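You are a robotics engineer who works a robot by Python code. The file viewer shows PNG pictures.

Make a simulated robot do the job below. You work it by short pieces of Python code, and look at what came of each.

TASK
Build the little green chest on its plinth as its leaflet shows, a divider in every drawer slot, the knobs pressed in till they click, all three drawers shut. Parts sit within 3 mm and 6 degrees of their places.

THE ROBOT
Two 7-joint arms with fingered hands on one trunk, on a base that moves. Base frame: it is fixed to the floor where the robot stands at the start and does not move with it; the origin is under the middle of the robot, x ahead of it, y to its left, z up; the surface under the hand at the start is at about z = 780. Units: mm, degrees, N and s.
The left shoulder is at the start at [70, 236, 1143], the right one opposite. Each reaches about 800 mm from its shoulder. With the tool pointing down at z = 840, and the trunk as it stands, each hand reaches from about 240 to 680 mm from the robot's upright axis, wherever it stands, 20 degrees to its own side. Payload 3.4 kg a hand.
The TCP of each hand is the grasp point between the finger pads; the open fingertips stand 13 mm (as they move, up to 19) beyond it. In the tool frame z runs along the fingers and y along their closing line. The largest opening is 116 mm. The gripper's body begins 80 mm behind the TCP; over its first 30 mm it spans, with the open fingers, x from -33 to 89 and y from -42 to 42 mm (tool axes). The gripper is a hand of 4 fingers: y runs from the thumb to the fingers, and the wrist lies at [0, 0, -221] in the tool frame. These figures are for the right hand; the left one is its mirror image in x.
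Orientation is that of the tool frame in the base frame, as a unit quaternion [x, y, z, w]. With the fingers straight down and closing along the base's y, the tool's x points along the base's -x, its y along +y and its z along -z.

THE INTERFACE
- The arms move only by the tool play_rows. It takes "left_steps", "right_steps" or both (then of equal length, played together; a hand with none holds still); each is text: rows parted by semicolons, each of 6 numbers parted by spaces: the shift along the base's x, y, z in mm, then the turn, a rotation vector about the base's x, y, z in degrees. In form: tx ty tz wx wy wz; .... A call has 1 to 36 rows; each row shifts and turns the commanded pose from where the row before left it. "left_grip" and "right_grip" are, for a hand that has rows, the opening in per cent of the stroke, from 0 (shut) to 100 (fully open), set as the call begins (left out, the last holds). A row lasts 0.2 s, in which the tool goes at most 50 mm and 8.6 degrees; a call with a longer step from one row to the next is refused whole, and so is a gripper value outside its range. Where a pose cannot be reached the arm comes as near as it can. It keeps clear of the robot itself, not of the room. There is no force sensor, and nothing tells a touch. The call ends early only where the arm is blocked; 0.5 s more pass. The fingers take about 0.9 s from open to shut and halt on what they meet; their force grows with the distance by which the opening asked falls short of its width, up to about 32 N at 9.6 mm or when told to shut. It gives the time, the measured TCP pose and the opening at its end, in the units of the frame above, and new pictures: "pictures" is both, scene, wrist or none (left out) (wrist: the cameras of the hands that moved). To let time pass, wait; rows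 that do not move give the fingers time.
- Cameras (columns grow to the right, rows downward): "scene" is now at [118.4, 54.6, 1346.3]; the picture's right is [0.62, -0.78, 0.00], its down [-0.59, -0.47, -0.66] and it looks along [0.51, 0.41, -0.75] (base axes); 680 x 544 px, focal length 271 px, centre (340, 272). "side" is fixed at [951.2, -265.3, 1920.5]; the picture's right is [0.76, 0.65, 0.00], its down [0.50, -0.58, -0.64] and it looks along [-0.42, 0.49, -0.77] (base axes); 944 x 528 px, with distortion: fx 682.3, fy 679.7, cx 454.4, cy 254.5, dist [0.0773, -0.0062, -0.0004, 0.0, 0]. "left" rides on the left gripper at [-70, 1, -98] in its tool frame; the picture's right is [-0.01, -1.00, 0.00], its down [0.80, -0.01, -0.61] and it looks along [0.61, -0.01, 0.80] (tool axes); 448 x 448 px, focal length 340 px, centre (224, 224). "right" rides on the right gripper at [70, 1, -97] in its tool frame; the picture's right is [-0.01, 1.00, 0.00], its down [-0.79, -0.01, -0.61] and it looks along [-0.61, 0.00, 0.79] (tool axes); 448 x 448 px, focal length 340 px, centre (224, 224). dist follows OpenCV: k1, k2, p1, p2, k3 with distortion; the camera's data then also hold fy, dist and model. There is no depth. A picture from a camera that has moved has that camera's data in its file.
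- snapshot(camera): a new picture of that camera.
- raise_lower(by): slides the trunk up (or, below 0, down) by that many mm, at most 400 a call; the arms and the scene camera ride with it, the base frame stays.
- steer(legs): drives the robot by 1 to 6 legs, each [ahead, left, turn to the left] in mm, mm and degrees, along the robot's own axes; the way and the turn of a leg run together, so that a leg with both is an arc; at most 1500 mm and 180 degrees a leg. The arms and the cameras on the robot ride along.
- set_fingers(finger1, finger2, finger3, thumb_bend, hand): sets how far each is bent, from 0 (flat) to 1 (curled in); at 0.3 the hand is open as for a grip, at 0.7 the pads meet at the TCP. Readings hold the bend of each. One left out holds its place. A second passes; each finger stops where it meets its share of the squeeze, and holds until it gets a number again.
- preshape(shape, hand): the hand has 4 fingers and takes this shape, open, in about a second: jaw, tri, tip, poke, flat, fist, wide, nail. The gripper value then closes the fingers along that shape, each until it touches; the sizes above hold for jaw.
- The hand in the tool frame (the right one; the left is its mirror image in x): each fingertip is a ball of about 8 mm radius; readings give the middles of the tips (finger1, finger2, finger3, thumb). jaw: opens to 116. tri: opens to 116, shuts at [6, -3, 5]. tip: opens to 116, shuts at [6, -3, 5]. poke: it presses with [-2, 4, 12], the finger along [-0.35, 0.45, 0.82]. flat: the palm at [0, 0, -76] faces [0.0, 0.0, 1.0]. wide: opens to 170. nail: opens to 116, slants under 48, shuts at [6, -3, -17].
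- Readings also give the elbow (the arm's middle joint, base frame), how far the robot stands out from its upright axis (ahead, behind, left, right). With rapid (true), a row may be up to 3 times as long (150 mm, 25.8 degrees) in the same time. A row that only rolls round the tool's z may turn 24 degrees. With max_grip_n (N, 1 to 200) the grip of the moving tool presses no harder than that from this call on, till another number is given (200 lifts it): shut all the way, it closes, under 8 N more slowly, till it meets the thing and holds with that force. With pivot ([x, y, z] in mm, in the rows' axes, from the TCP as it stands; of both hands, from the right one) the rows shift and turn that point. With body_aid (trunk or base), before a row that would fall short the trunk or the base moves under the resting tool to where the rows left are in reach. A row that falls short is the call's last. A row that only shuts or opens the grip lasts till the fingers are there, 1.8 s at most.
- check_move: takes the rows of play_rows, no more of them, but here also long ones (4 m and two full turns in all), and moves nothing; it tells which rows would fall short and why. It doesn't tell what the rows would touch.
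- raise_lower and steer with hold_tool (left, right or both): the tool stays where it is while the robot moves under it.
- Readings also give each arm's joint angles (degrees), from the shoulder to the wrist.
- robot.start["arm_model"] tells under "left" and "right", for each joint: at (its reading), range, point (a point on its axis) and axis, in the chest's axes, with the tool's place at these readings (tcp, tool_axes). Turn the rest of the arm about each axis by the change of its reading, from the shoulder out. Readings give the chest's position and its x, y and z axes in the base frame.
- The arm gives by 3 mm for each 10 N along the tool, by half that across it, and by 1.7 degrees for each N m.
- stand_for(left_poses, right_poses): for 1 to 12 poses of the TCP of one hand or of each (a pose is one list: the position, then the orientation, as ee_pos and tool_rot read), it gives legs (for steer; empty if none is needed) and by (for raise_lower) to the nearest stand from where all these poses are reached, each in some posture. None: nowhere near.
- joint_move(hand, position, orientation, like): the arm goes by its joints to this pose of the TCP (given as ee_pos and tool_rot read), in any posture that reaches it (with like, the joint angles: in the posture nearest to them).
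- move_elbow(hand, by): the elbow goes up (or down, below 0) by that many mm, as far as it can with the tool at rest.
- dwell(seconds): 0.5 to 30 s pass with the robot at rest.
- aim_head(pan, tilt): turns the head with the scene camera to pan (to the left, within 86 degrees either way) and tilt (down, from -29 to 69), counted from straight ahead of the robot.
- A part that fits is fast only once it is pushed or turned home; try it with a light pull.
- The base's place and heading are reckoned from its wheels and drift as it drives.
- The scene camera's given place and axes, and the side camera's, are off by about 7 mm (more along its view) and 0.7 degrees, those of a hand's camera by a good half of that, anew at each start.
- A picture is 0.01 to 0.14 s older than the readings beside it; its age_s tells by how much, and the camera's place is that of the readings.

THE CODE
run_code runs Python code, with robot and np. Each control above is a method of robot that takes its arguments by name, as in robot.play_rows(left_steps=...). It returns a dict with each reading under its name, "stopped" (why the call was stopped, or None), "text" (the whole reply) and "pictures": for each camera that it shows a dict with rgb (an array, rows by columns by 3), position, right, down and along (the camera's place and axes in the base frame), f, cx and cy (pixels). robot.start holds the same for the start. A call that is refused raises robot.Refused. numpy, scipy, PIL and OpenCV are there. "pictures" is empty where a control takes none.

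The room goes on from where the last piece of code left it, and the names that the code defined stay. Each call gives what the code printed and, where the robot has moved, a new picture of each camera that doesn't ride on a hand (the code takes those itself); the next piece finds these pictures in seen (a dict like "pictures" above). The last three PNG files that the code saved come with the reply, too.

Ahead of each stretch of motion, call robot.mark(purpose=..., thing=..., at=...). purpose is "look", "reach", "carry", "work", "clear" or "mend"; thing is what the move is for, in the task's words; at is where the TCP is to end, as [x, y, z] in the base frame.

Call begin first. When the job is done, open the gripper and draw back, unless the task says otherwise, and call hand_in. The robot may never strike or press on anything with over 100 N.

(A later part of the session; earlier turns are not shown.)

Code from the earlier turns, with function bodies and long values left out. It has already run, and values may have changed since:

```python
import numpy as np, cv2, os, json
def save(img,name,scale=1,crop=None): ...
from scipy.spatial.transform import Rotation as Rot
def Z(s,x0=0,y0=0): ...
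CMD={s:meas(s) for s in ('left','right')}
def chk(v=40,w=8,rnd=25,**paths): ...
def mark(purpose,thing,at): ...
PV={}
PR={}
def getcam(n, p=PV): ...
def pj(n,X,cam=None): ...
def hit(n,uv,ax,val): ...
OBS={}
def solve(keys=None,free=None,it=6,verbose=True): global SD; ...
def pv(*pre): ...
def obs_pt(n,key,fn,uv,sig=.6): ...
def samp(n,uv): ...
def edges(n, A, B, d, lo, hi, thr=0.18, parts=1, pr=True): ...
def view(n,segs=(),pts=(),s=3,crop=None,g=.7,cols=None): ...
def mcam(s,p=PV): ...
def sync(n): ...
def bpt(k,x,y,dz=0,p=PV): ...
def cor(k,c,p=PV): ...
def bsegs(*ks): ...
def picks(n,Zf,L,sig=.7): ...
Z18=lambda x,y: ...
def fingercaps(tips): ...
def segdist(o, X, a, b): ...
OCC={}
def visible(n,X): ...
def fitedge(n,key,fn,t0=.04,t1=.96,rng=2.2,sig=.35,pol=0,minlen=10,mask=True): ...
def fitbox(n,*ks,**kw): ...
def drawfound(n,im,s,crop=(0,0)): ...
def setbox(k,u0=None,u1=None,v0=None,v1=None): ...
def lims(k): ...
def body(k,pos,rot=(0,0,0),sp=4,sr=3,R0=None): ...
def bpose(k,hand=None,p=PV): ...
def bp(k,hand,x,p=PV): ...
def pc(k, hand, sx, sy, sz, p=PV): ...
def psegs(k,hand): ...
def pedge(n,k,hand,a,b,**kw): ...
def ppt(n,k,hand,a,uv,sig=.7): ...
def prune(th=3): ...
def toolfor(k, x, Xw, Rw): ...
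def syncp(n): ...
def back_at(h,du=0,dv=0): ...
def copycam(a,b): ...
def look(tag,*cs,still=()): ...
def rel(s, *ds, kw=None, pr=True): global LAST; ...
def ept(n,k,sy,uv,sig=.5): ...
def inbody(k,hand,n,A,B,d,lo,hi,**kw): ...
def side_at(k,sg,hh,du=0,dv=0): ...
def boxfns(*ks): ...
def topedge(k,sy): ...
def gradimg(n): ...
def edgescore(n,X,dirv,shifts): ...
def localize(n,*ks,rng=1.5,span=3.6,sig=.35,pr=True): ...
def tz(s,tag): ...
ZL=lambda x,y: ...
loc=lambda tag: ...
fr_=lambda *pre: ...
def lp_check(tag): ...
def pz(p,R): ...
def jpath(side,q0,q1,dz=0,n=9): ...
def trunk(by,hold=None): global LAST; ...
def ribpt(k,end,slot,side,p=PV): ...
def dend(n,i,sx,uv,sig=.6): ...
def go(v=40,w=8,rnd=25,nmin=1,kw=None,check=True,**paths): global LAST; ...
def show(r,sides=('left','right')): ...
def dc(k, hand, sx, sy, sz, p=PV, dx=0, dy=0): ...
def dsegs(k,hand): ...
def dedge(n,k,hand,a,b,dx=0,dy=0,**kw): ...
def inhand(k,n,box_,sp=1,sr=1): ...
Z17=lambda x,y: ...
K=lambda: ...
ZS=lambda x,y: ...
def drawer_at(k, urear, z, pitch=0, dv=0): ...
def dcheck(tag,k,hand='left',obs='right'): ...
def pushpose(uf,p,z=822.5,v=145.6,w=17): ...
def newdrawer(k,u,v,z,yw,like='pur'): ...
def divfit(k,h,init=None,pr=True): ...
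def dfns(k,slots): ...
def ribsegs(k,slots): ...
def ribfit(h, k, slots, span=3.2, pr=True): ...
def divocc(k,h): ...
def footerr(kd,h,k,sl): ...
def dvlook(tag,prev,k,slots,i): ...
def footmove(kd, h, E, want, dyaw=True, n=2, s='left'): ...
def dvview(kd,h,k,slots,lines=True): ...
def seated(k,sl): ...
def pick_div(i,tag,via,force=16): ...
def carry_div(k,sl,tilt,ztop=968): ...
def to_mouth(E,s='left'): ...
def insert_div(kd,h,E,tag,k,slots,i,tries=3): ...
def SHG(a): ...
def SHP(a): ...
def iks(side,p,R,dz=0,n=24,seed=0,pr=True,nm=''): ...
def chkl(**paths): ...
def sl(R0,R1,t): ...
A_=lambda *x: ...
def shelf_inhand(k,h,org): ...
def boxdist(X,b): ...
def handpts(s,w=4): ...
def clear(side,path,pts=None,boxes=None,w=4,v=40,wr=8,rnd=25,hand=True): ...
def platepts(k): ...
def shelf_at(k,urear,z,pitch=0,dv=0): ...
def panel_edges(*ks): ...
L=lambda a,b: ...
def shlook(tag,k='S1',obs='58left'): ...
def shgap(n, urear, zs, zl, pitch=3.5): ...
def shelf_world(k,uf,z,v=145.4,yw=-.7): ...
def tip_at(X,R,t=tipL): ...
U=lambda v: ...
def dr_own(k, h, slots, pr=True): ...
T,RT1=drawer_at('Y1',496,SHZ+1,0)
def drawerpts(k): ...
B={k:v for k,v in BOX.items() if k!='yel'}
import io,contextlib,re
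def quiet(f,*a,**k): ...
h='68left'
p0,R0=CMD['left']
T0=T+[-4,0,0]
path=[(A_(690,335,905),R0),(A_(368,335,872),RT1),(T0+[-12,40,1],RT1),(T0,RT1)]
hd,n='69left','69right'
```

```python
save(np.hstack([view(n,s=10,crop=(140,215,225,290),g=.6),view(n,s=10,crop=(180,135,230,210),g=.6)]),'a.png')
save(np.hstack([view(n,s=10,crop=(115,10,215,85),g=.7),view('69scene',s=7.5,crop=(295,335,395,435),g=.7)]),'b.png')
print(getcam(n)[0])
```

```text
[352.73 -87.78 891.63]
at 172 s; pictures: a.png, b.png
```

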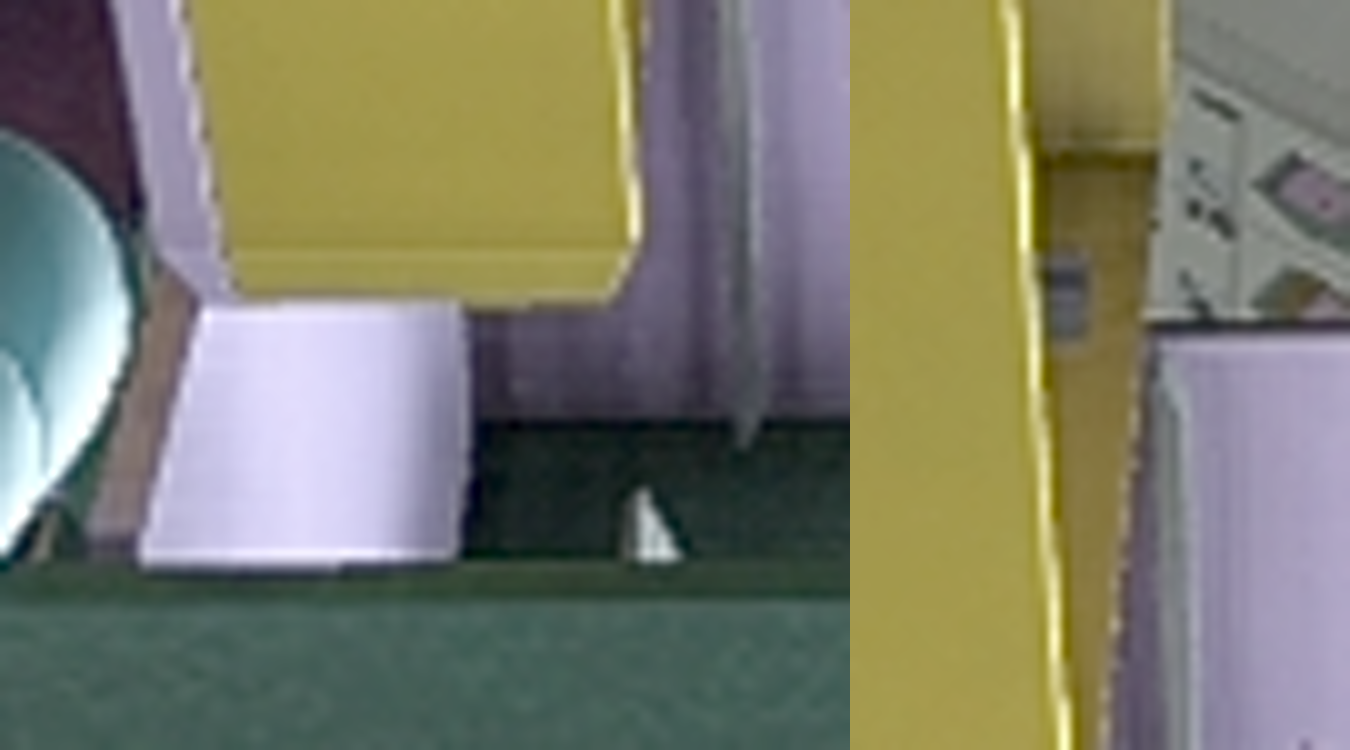

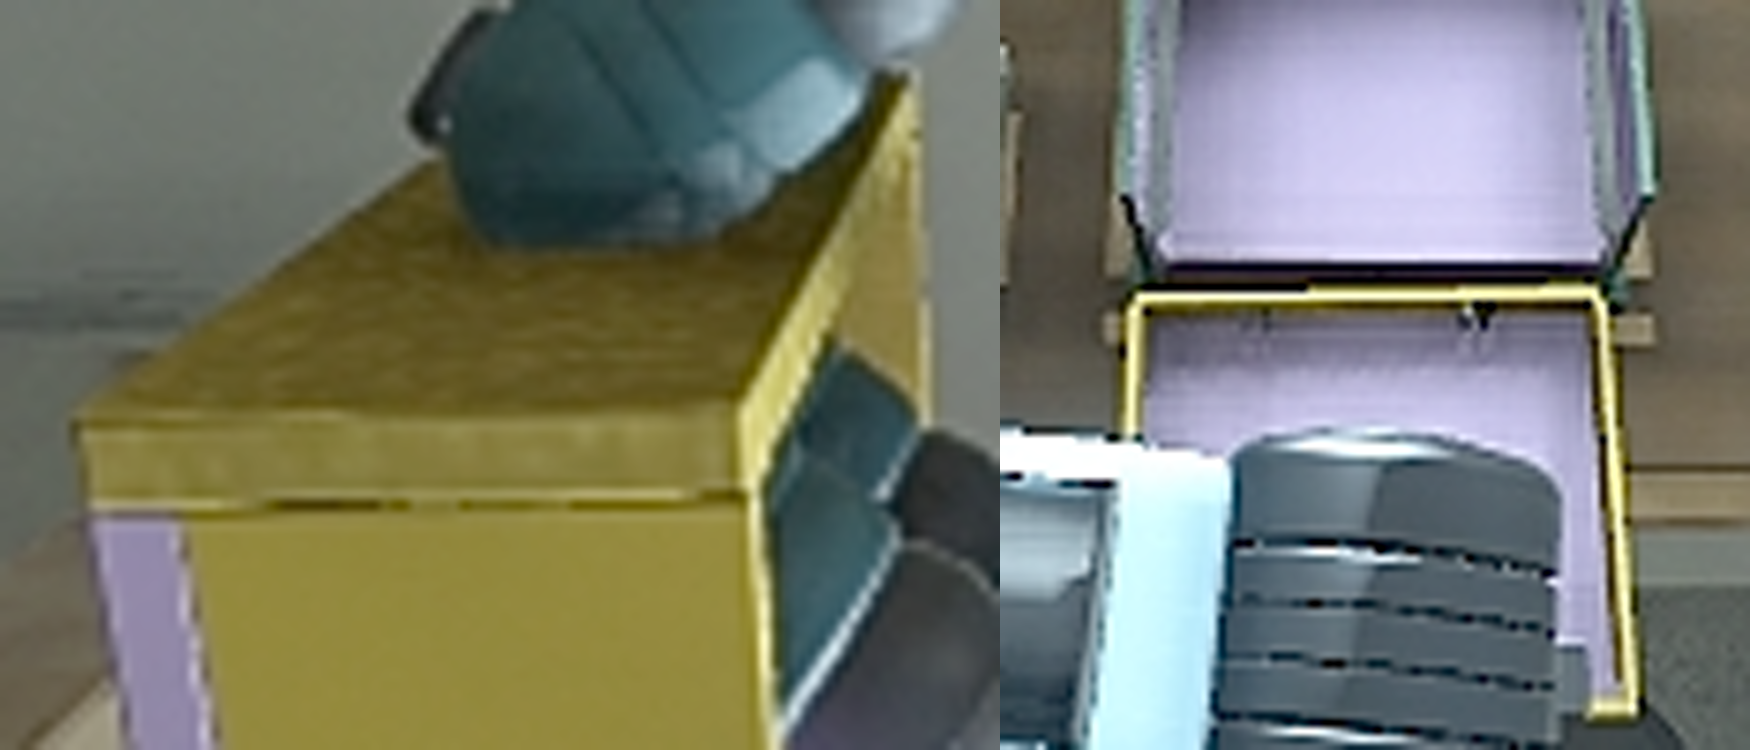

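```python
def pe(k,a,b): return lambda p:(pc(k,None,*a,p=p),pc(k,None,*b,p=p))
def vedge(k,sx,sy,z0=.03,z1=.7): return pe(k,(sx,sy,z0),(sx,sy,z1))
def tedge(k,sy): return pe(k,(-1,sy,0),(1,sy,0))
def loosen(k,sp=(1,4,.5),sr=(3,.5,1)):
    for i in range(3): PR[f'{k}.p{i}']=(PV[f'{k}.p{i}'],sp[i]);PR[f'{k}.r{i}']=(PV[f'{k}.r{i}'],sr[i])
def drop(*pre):
    for q in [q for q in OBS if str(q[1]).startswith(pre)]: del OBS[q]
drop('RP','LP','BK','W1')
nl='64left';OCC[nl]=[]
for nm,pt in (('RP top front in',(114/2,154/2)),('RP top front out',(99/2,156/2)),('RP top rear in',(226/2,531/2)),('LP top front in',(782/2,157/2)),('LP top front out',(796/2,159/2)),('LP top rear in',(672/2,531/2))): print(nm,hit(nl,pt,'z',925.5))
save(np.hstack([view(nl,psegs('RP',None)+psegs('LP',None)+psegs('BK',None),s=2),view('64right',psegs('RP',None)+psegs('LP',None)+psegs('BK',None),s=2)]),'a.png')
```

```text
RP top front in [507.47  73.54 925.5 ]
RP top front out [507.86  70.15 925.5 ]
RP top rear in [622.19  74.41 925.5 ]
LP top front in [509.09 219.25 925.5 ]
LP top front out [509.53 222.45 925.5 ]
LP top rear in [623.55 217.68 925.5 ]
at 172 s; pictures: a.png
```

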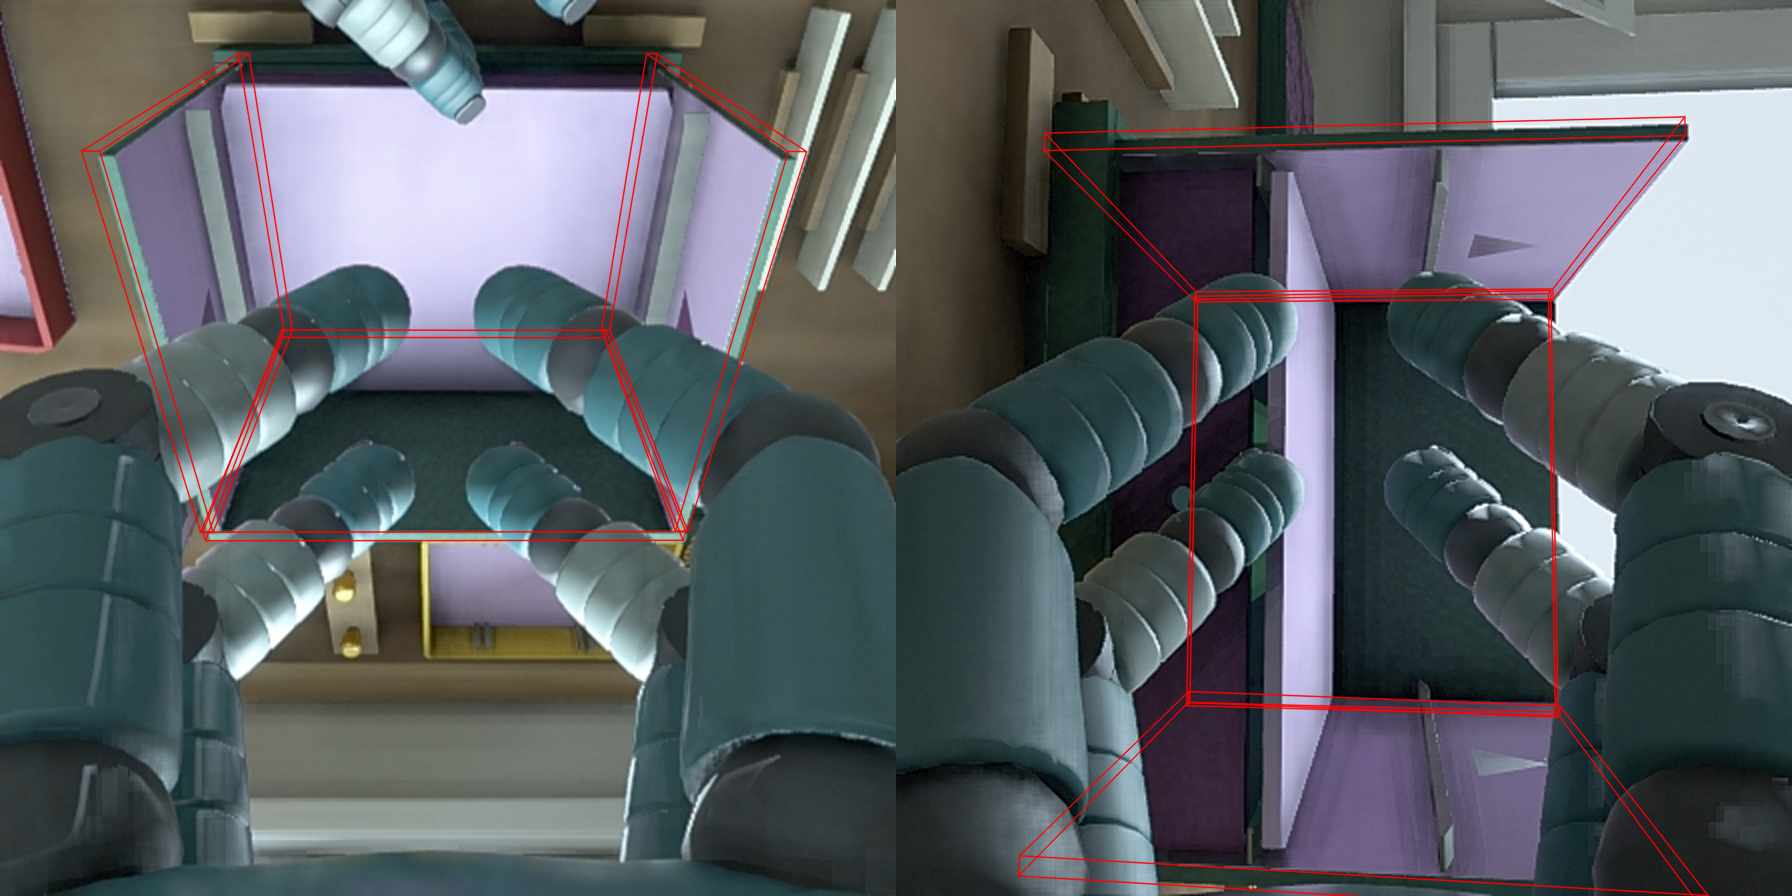

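```python
PV['RP.p1']=72.3;PV['RP.r0']=-1.3;PV['RP.r2']=-.8;PV['LP.p1']=220.2;PV['LP.r0']=0;PV['LP.p0']=566.3;PV['RP.p0']=564.8;PV['SP.T']=3.5;PR['SP.T']=(3.5,.3)
for k in('RP','LP'): loosen(k,sp=(1,2,.5),sr=(1.5,.3,1))
shelf_world('W1',509.5,838.3);PV['SH.T']=3.75
n='69right';nr='64right';OCC[n]=[];OCC[nr]=[]
def fe(n,key,fn,t0=.05,t1=.95,rng=2,**kw): return fitedge(n,key,fn,t0=t0,t1=t1,rng=rng,mask=False,**kw)
def cabfit(rg):
    for k in('RP','LP'):
        for sy in(-1,1):
            fe(nl,f'{k}t{sy}',tedge(k,sy),.03,.42,rg);fe(nl,f'{k}tr{sy}',tedge(k,sy),.92,.99,rg,minlen=4)
    fe(nl,'flo:f',boxfns('flo:f')['flo:f'],.05,.3,rg);fe(nl,'W1ft',pe('W1',(-1,1,0),(1,1,0)),.06,.35,rg);fe(nl,'W1ft2',pe('W1',(-1,1,0),(1,1,0)),.65,.94,rg)
    for sy in(-1,1):
        fe(nr,f'LPf{sy}',vedge('LP',-1,sy),rng=rg);fe(nr,f'RPf{sy}',vedge('RP',-1,sy,.35,.7),rng=rg)
        fe(nr,f'W1f{sy}',pe('W1',(-1,sy,0),(1,sy,0)),.05,.4,rg);fe(nr,f'W1fl{sy}',pe('W1',(-1,sy,0),(1,sy,0)),.85,.96,rg)
    fe(nr,'LPt1',tedge('LP',1),rng=rg);fe(nr,'W1r',pe('W1',(-1,1,1),(1,1,1)),rng=rg)
    fe(n,'RPf1',vedge('RP',-1,1,.03,.6),rng=rg);fe(n,'RPf-1',vedge('RP',-1,-1,.15,.6),rng=rg);fe(n,'RPt1',tedge('RP',1),rng=rg);fe(n,'RPr1',vedge('RP',1,1),rng=rg)
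    fe(n,'LPf1',vedge('LP',-1,1,.03,.34),rng=rg);fe(n,'LPt1',tedge('LP',1),rng=rg)
    fe(n,'W1f1',pe('W1',(-1,1,0),(1,1,0)),.03,.19,rg)
    K=[q for q in OBS if q[0] in(nl,nr,n) and str(q[1]).startswith(('RP','LP','W1','flo'))]
    solve(K,fr_('RP.','LP.','W1.','SP.T','SH.T','i_'+nr,'i_'+n));return K
for rg in (3,2,1.3): K=cabfit(rg)
pv('RP.','LP.','W1.','SP.T','SH.T','i_'+nr,'i_'+n)
S=psegs('RP',None)+psegs('LP',None)+psegs('W1',None)
save(np.hstack([view(nr,S,s=2),view(n,S,s=2)]),'a.png');save(view(nl,S,s=2),'b.png')
```

```text
rms 2.46 n 27 bad: [(('64left', 'RPtr-1'), [-2.6, -4.2]), (('69right', 'RPf1'), [10.7, 10.6]), (('69right', 'RPr1'), [-4.8, -4.6])]
rms 1.28 n 28 bad: [(('64left', 'RPtr-1'), [-1.9, -3.0]), (('69right', 'RPr1'), [-4.1, -4.4])]
rms 1.28 n 28 bad: [(('64left', 'RPtr-1'), [-1.9, -3.4]), (('69right', 'RPr1'), [-4.1, -4.3])]
RP.p0=565.66±0.54  RP.r0=-0.13±0.21  RP.p1=70.95±0.17  RP.r1=0.27±0.17  RP.p2=925.58±0.32  RP.r2=-0.32±0.12
LP.p0=565.17±0.50  LP.r0=0.31±0.21  LP.p1=219.96±0.15  LP.r1=0.04±0.16  LP.p2=925.83±0.28  LP.r2=0.22±0.11
W1.p0=509.43±0.13  W1.r0=-0.13±0.08  W1.p1=145.40±2.00  W1.r1=-0.36±0.11  W1.p2=840.69±0.37  W1.r2=-0.12±0.14
SP.T=3.83±0.07
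SH.T=3.93±0.10
i_64right_0=-1.18±0.50  i_64right_1=-0.64±0.28  i_64right_2=-0.31±0.35  i_64right_3=-0.01±0.05  i_64right_4=0.01±0.05  i_64right_5=-0.00±0.05
i_69right_0=1.27±0.49  i_69right_1=1.46±0.51  i_69right_2=-0.38±0.37  i_69right_3=-0.00±0.05  i_69right_4=0.02±0.05  i_69right_5=0.04±0.05
at 172 s; pictures: a.png, b.png
```

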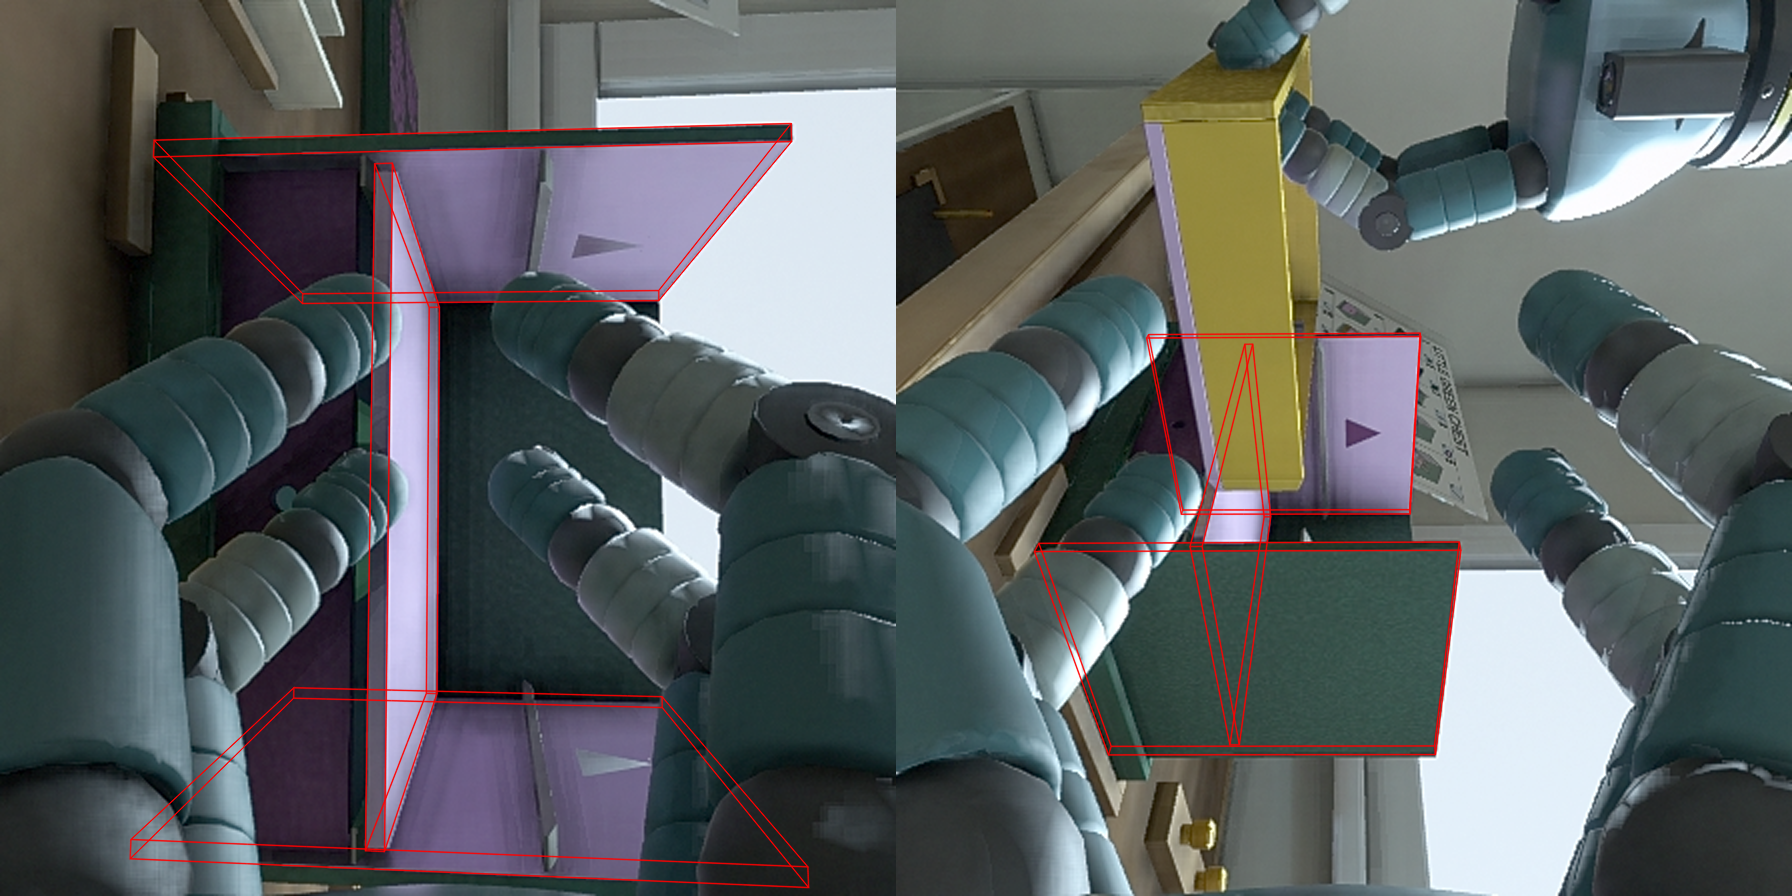

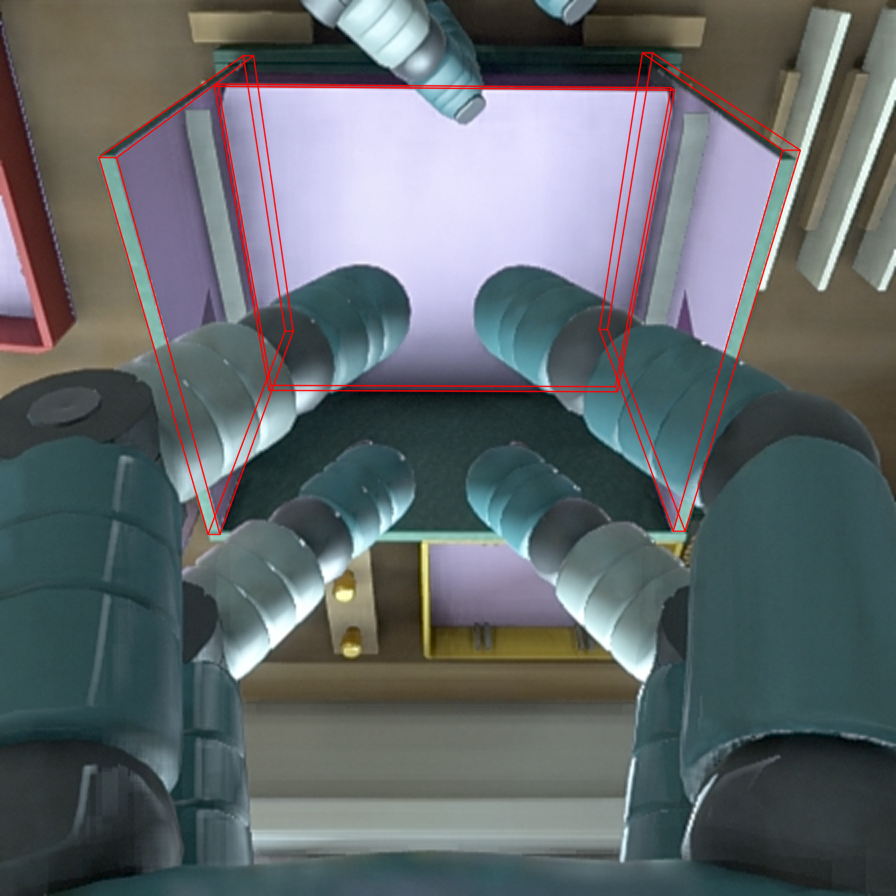

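```python
OBS.pop((n,'RPr1'),None);OBS.pop((nl,'RPtr-1'),None)
solve([q for q in OBS if q[0] in(nl,nr,n) and str(q[1]).startswith(('RP','LP','W1','flo'))],fr_('RP.','LP.','W1.','SP.T','SH.T','i_'+nr,'i_'+n))
pv('i_'+n,'W1.');SHZ=pc('W1',None,0,1,0)[2];print('shelf top',pc('W1',None,-1,1,0),pc('W1',None,1,1,0),pc('W1',None,0,1,1))
za,zb,zc=Z(10,140,215),Z(10,180,135),Z(10,115,10)
print('R ledge under',hit(n,za(632,520),'v',78.6),'L ledge under',hit(n,zb(1160-850,450),'v',212.5))
a,b,H=55.8,72.35,29.9
def wfit(k,n,F,rgs=(3,1.8,1.2),pr=True,extra=()):
    for rg in rgs:
        for nm,(A,C) in F.items(): fe(n,k+'('+nm,lambda p,A=A,C=C:(bp(k,None,A,p),bp(k,None,C,p)),rng=rg,minlen=4)
        solve([q for q in OBS if q[0] in(n,)+tuple(extra) and str(q[1]).startswith(k+'(')],fr_(k+'.'),verbose=False)
    if pr: print(k,bpose(k)[0],np.array([PV[f'{k}.r{i}'] for i in range(3)]),[(q[1][len(k)+1:],float(np.abs(OBS[q](PV)).max().round(1))) for q in OBS if q[0]==n and str(q[1]).startswith(k+'(')])
DF={'fr':((-a,-b,-2),(-a,-b,-H+2)),'ft':((-a,-b,0),(-a,10,0)),'fb':((-a,-b,-H),(-a,0,-H)),'rb':((-a+5,-b,-H),(a-8,-b,-H)),'rt':((-a+6,-b+1,0),(a-8,-b+1,0)),'lt':((0,b-1,0),(a-8,b-1,0)),
    'bt':((a-.5,-60,0),(a-.5,60,0)),'nose':((a,-b+3.6,-5),(a,-b+3.6,-H+5))}
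t,R=bpose('Y1','69left');body('YW',t+[0,0,2],np.degrees(Rot.from_matrix(R).as_rotvec())+[0,0,1.2],sp=(1.5,1.2,3),sr=(1,2,1.5))
obs_pt(n,'YW(c1',lambda p:bp('YW',None,[-a,-b,0],p),zc(735,403),1.);obs_pt(n,'YW(c2',lambda p:bp('YW',None,[-a,-b,-H],p),zc(78,424),1.);obs_pt(n,'YW(c3',lambda p:bp('YW',None,[a-6,-b+1,0],p),za(622,250),2.)
solve([q for q in OBS if str(q[1]).startswith('YW(')],fr_('YW.'));drop('YW(c')
wfit('YW',n,DF)
print('hand says',t)
for c in ((-1,-1,1),(-1,1,1),(1,-1,1),(1,1,1)): print(c,dc('YW',None,*c))
save(np.hstack([drawfound(n,view(n,s=4,crop=(110,0,230,280)),4,np.array((110,0))),view(n,dsegs('YW',None),s=4,crop=(110,0,230,280))]),'a.png')
save(view('69scene',dsegs('YW',None)+psegs('W1',None)+psegs('RP',None)+psegs('LP',None),s=8,crop=(295,300,395,435)),'b.png')
```

```text
rms 0.8 n 26 bad: []
i_69right_0=0.67±0.51  i_69right_1=0.10±0.58  i_69right_2=-0.45±0.37  i_69right_3=-0.01±0.05  i_69right_4=0.01±0.05  i_69right_5=-0.02±0.05
W1.p0=509.45±0.13  W1.r0=-0.11±0.08  W1.p1=145.40±2.00  W1.r1=-0.36±0.11  W1.p2=840.54±0.38  W1.r2=-0.12±0.14
shelf top [508.4   72.91 842.63] [510.48 217.9  842.36] [622.43 143.78 843.2 ]
R ledge under [509.49  78.6  874.72] L ledge under [517.26 212.5  874.82]
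rms 0.73 n 3 bad: []
YW [434.87 147.83 876.07] [ 0.03 -0.59 -0.02] [('fr', 2.3), ('ft', 2.4), ('fb', 0.4), ('rb', 1.9), ('rt', 0.5), ('lt', 1.9), ('bt', 4.9), ('nose', 1.9)]
hand says [435.84 148.45 873.76]
(-1, -1, 1) [379.25  75.54 845.56]
(-1, 1, 1) [379.3  220.2  845.64]
(1, -1, 1) [491.05  75.5  846.72]
(1, 1, 1) [491.1  220.16 846.8 ]
at 172 s; pictures: a.png, b.png
```

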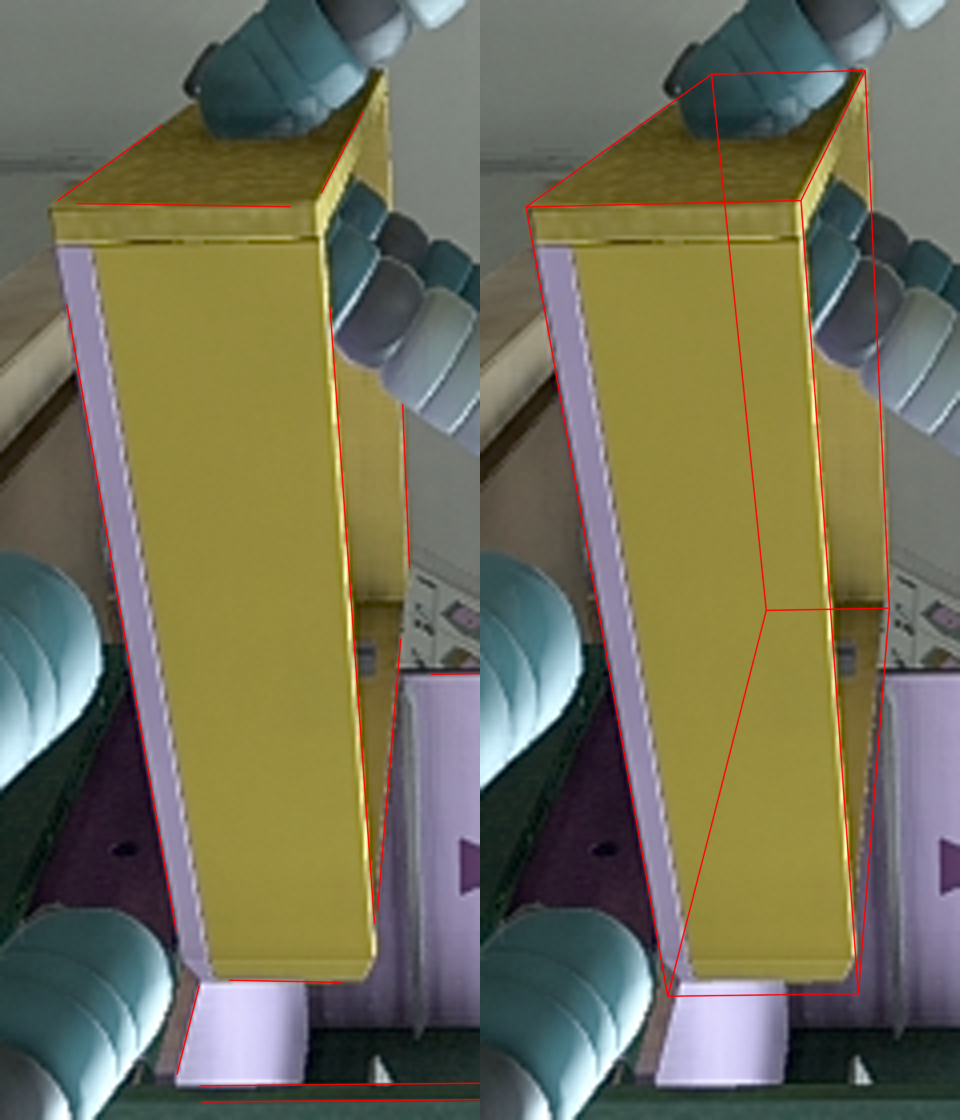

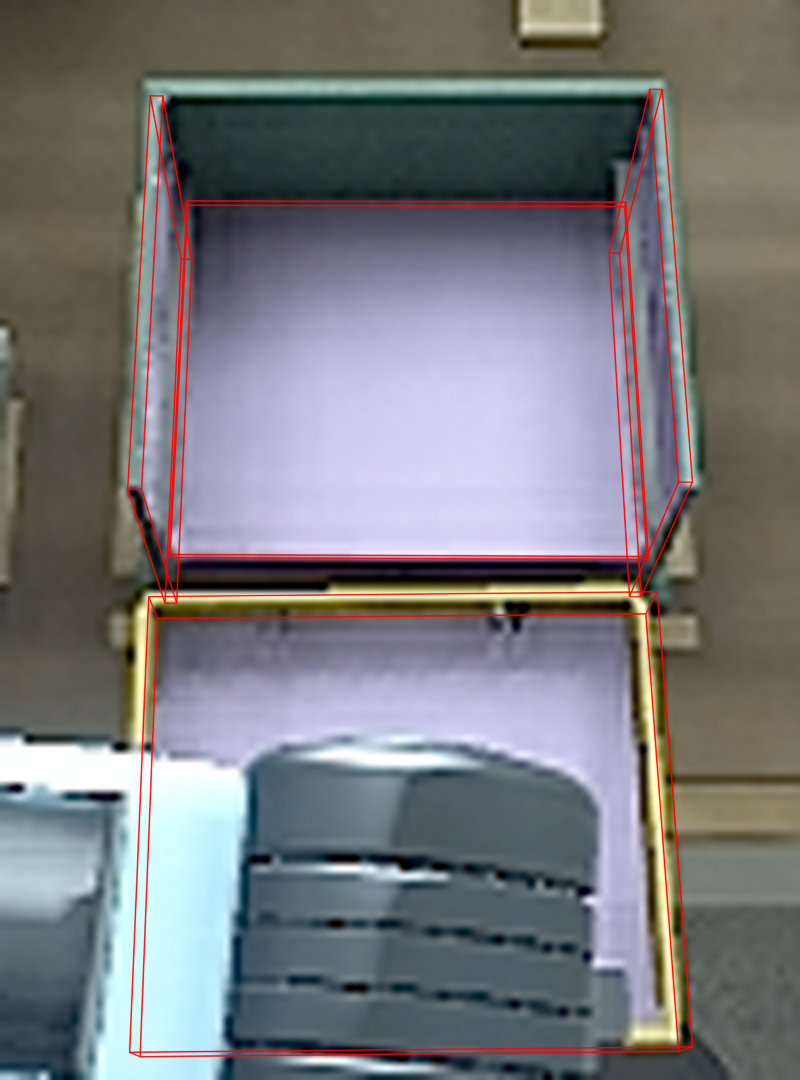

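```python
sc='69scene'
def strip(n,A,B,d,rg=6):
    A,B,d=[np.asarray(x,float) for x in (A,B,d)];offs=np.arange(-rg,rg+.01,.1);X=A+(B-A)*np.linspace(0,1,30)[:,None,None]+offs[None,:,None]*d
    pf=samp(n,pj(n,X)).mean(0);return offs,pf
def peak(n,A,B,d,f,rg=5):
    offs,pf=strip(n,A,B,d,rg);g=f(pf);g=np.clip(g-(g.max()*.55+g.min()*.45),0,None);return round(float((offs*g).sum()/g.sum()),2)
yel=lambda pf:pf[:,0]+pf[:,1]-2*pf[:,2];grn=lambda pf:pf[:,1]*2-pf[:,0]
print('RP',peak(sc,pc('RP',None,-.9,0,0),pc('RP',None,-.2,0,0),[0,1,0],grn),'LP',peak(sc,pc('LP',None,-.9,0,0),pc('LP',None,-.2,0,0),[0,1,0],grn))
edges(sc,pc('W1',None,-.8,1,0),pc('W1',None,.8,1,0),[1,0,0],-6,6,thr=.5,parts=2)
for x0,x1 in ((20,48),(-20,15),(-50,-20)):
    print(x0,'right wall',peak(sc,bp('YW',None,[x0,-70.2,0]),bp('YW',None,[x1,-70.2,0]),[0,1,0],yel),'left wall',peak(sc,bp('YW',None,[x0,70.2,0]),bp('YW',None,[x1,70.2,0]),[0,1,0],yel) if x0>0 else '')
for y0,y1 in ((-60,-20),(20,60)): print(y0,'rear wall',peak(sc,bp('YW',None,[a-1.6,y0,0]),bp('YW',None,[a-1.6,y1,0]),[1,0,0],yel))
print(np.degrees(Rot.from_matrix(bpose('Y1','69left')[1]).as_rotvec()))
```

```text
RP -1.47 LP -1.42
69scene [509.  116.4 842.6] -2.11(+13.8)
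69scene [509.9 174.4 842.4] -4.21(-6.8) -2.34(+11.9)
20 right wall 2.37 left wall 2.95
-20 right wall 1.98 left wall 
-50 right wall 2.44 left wall 
-60 rear wall 1.77
20 rear wall -0.15
[ 0.08  0.02 -0.56]
at 172 s; pictures: none, as the robot has not moved
```

```python
sync('69left');mark('carry','yellow drawer',CMD['left'][0]+[14,-2.7,-2.4])
rel('left',(3,-1.2,-1,0,.15,-.3),(6,-1.2,-1,0,.15,-.3),(5,-.3,-.4,0,.05,-.1))
def drlook(tag,k,prev,move,n0='69right',s0='69scene'):
    look(tag,'left','right','scene',still={'right':n0,'scene':s0});n=tag+'right';OCC[n]=[]
    t,R=bpose(prev);body(k,t+move[:3],np.degrees((Rot.from_rotvec(np.radians(move[3:]))*Rot.from_matrix(R)).as_rotvec()),sp=(1.5,1.2,2),sr=(.5,1,.5));return n
n=drlook('70','YW2','YW',A_(14,-2,-2.7,0,.35,-.7));DF2={k:v for k,v in DF.items() if k not in('bt','nose')};wfit('YW2',n,DF2)
for c in ((-1,-1,1),(-1,1,1),(1,-1,1),(1,1,1)): print(c,dc('YW2',None,*c))
print('hand says',bpose('Y1','70left')[0])
save(np.hstack([view(n,dsegs('YW2',None),s=3,crop=(110,0,230,290)),view(n,s=10,crop=(140,215,225,302),g=.6),view(n,s=10,crop=(180,135,230,222),g=.6)]),'a.png')
save(np.hstack([view('70scene',s=10,crop=(305,345,393,425)),view('70scene',dsegs('YW2',None)+psegs('W1',None)+psegs('RP',None)+psegs('LP',None),s=10,crop=(305,345,393,425))]),'b.png')
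```

```text
left [398.8 147.6 864.8] err [-0.6 -0.7  1.7] rot [-0.3 -0.2 -0.3] w 3.5 q [  34   14  -99  110 -149   90   92] 
YW2 [450.19 144.8  873.12] [-0.57 -0.47 -0.9 ] [('fr', 0.6), ('ft', 1.5), ('fb', 0.8), ('rb', 1.5), ('rt', 1.2), ('lt', 0.2)]
(-1, -1, 1) [393.4   73.07 843.48]
(-1, 1, 1) [395.68 217.7  842.06]
(1, -1, 1) [505.19  71.31 844.42]
(1, 1, 1) [507.47 215.94 842.99]
hand says [450.34 144.57 872.78]
at 173 s; pictures: scene, side, a.png, b.png
```

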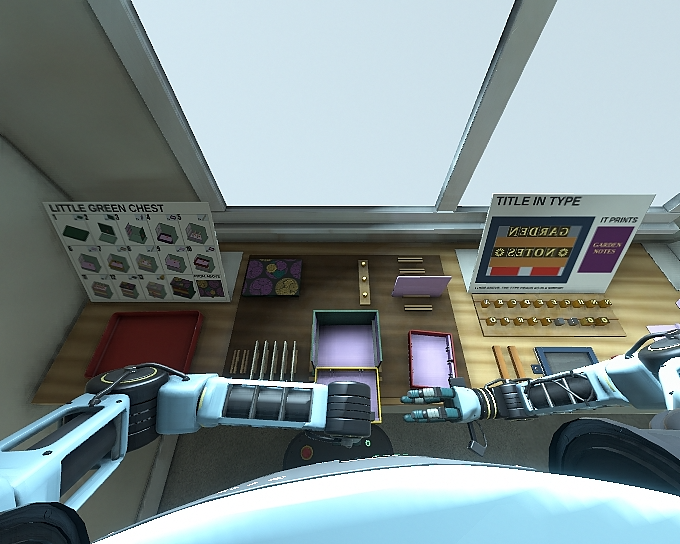

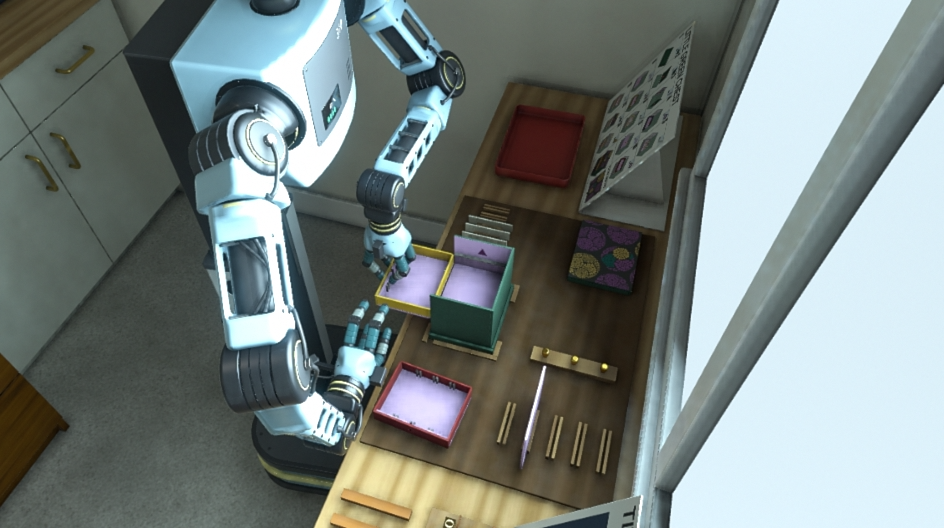

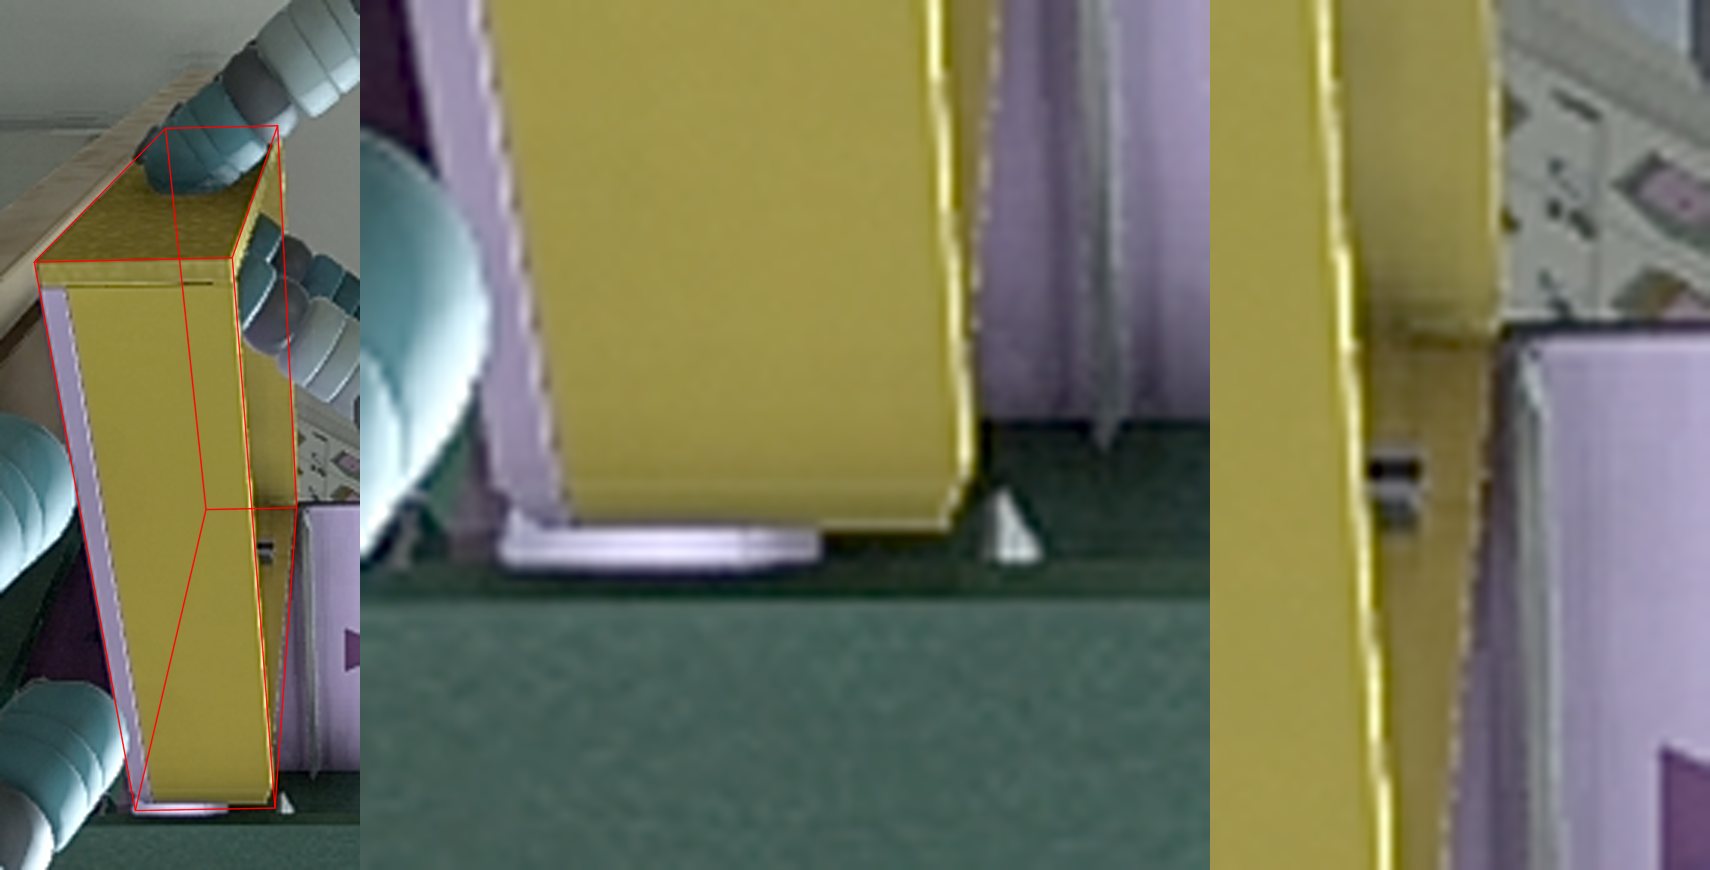

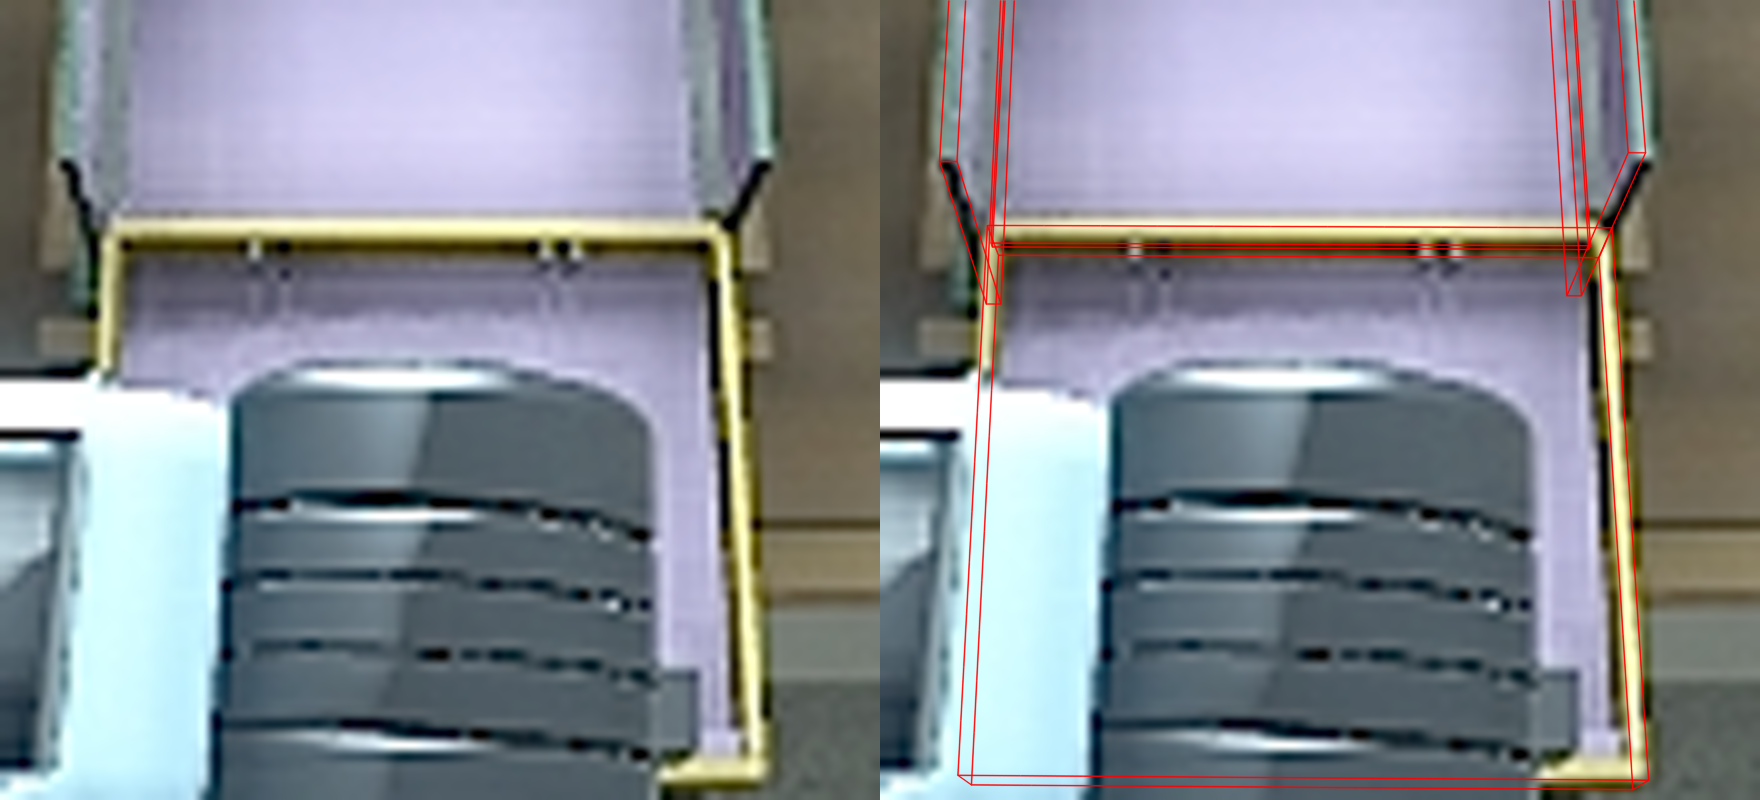

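```python
sync('70left');mark('work','yellow drawer',CMD['left'][0]+[84,-.7,0])
rel('left',(2,.3,.15,.25,.15,0),(5,0,.1,.1,.1,0),(5,-.05,0),(4,-.05,0))
n=drlook('71','YW3','YW2',A_(16,0,0,.35,.25,0));DF3=dict(DF2);DF3['rb']=((-a+5,-b,-H),(a-25,-b,-H));DF3['rt']=((-a+6,-b+1,0),(a-25,-b+1,0));DF3['lt']=((0,b-1,0),(a-25,b-1,0));wfit('YW3',n,DF3)
for c in ((-1,-1,1),(-1,1,1),(1,-1,1),(1,1,1)): print(c,dc('YW3',None,*c))
print('hand says',bpose('Y1','71left')[0])
def moved(n0,n1,segs):
    for nm,(A,B,d) in segs.items():
        r=[]
        for m in (n0,n1):
            e=edges(m,A,B,d,-5,5,thr=.5,pr=False)[0];r.append(max(e,key=lambda x:abs(x[1]))[0] if e else np.nan)
        print(nm,r,end='; ')
    print()
PSEG={'RP top':(pc('RP',None,-.9,1,0),pc('RP',None,.9,1,0),[0,0,1]),'RP front':(pc('RP',None,-1,-1,.03),pc('RP',None,-1,-1,.2),[0,1,0]),'RP rear':(pc('RP',None,1,1,.05),pc('RP',None,1,1,.5),[1,0,0]),'LP front':(pc('LP',None,-1,1,.03),pc('LP',None,-1,1,.3),[0,1,0])}
moved('69right',n,PSEG)
save(np.hstack([view(n,dsegs('YW3',None),s=3,crop=(110,0,300,290)),view('71scene',s=10,crop=(305,300,393,387))]),'a.png')
```

```text
left [415.3 147.3 863.7] err [-0.6 -0.7 -1.1] rot [ 0.1  0.  -0.2] w 3.5 q [  36   14  -97  108 -147   90   90] 
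YW3 [466.43 144.27 872.72] [-0.38 -0.49 -1.43] [('fr', 0.9), ('ft', 1.8), ('fb', 0.8), ('rb', 1.0), ('rt', 1.3), ('lt', 0.5)]
(-1, -1, 1) [408.99  73.17 842.83]
(-1, 1, 1) [412.62 217.77 841.88]
(1, -1, 1) [520.76  70.37 843.8 ]
(1, 1, 1) [524.38 214.98 842.85]
hand says [466.33 144.13 871.64]
RP top [np.float64(-0.04), np.float64(-0.03)]; RP front [np.float64(-0.32), np.float64(0.31)]; RP rear [np.float64(4.6), np.float64(4.63)]; LP front [np.float64(0.79), np.float64(-0.21)];
at 174 s; pictures: scene, side, a.png
```

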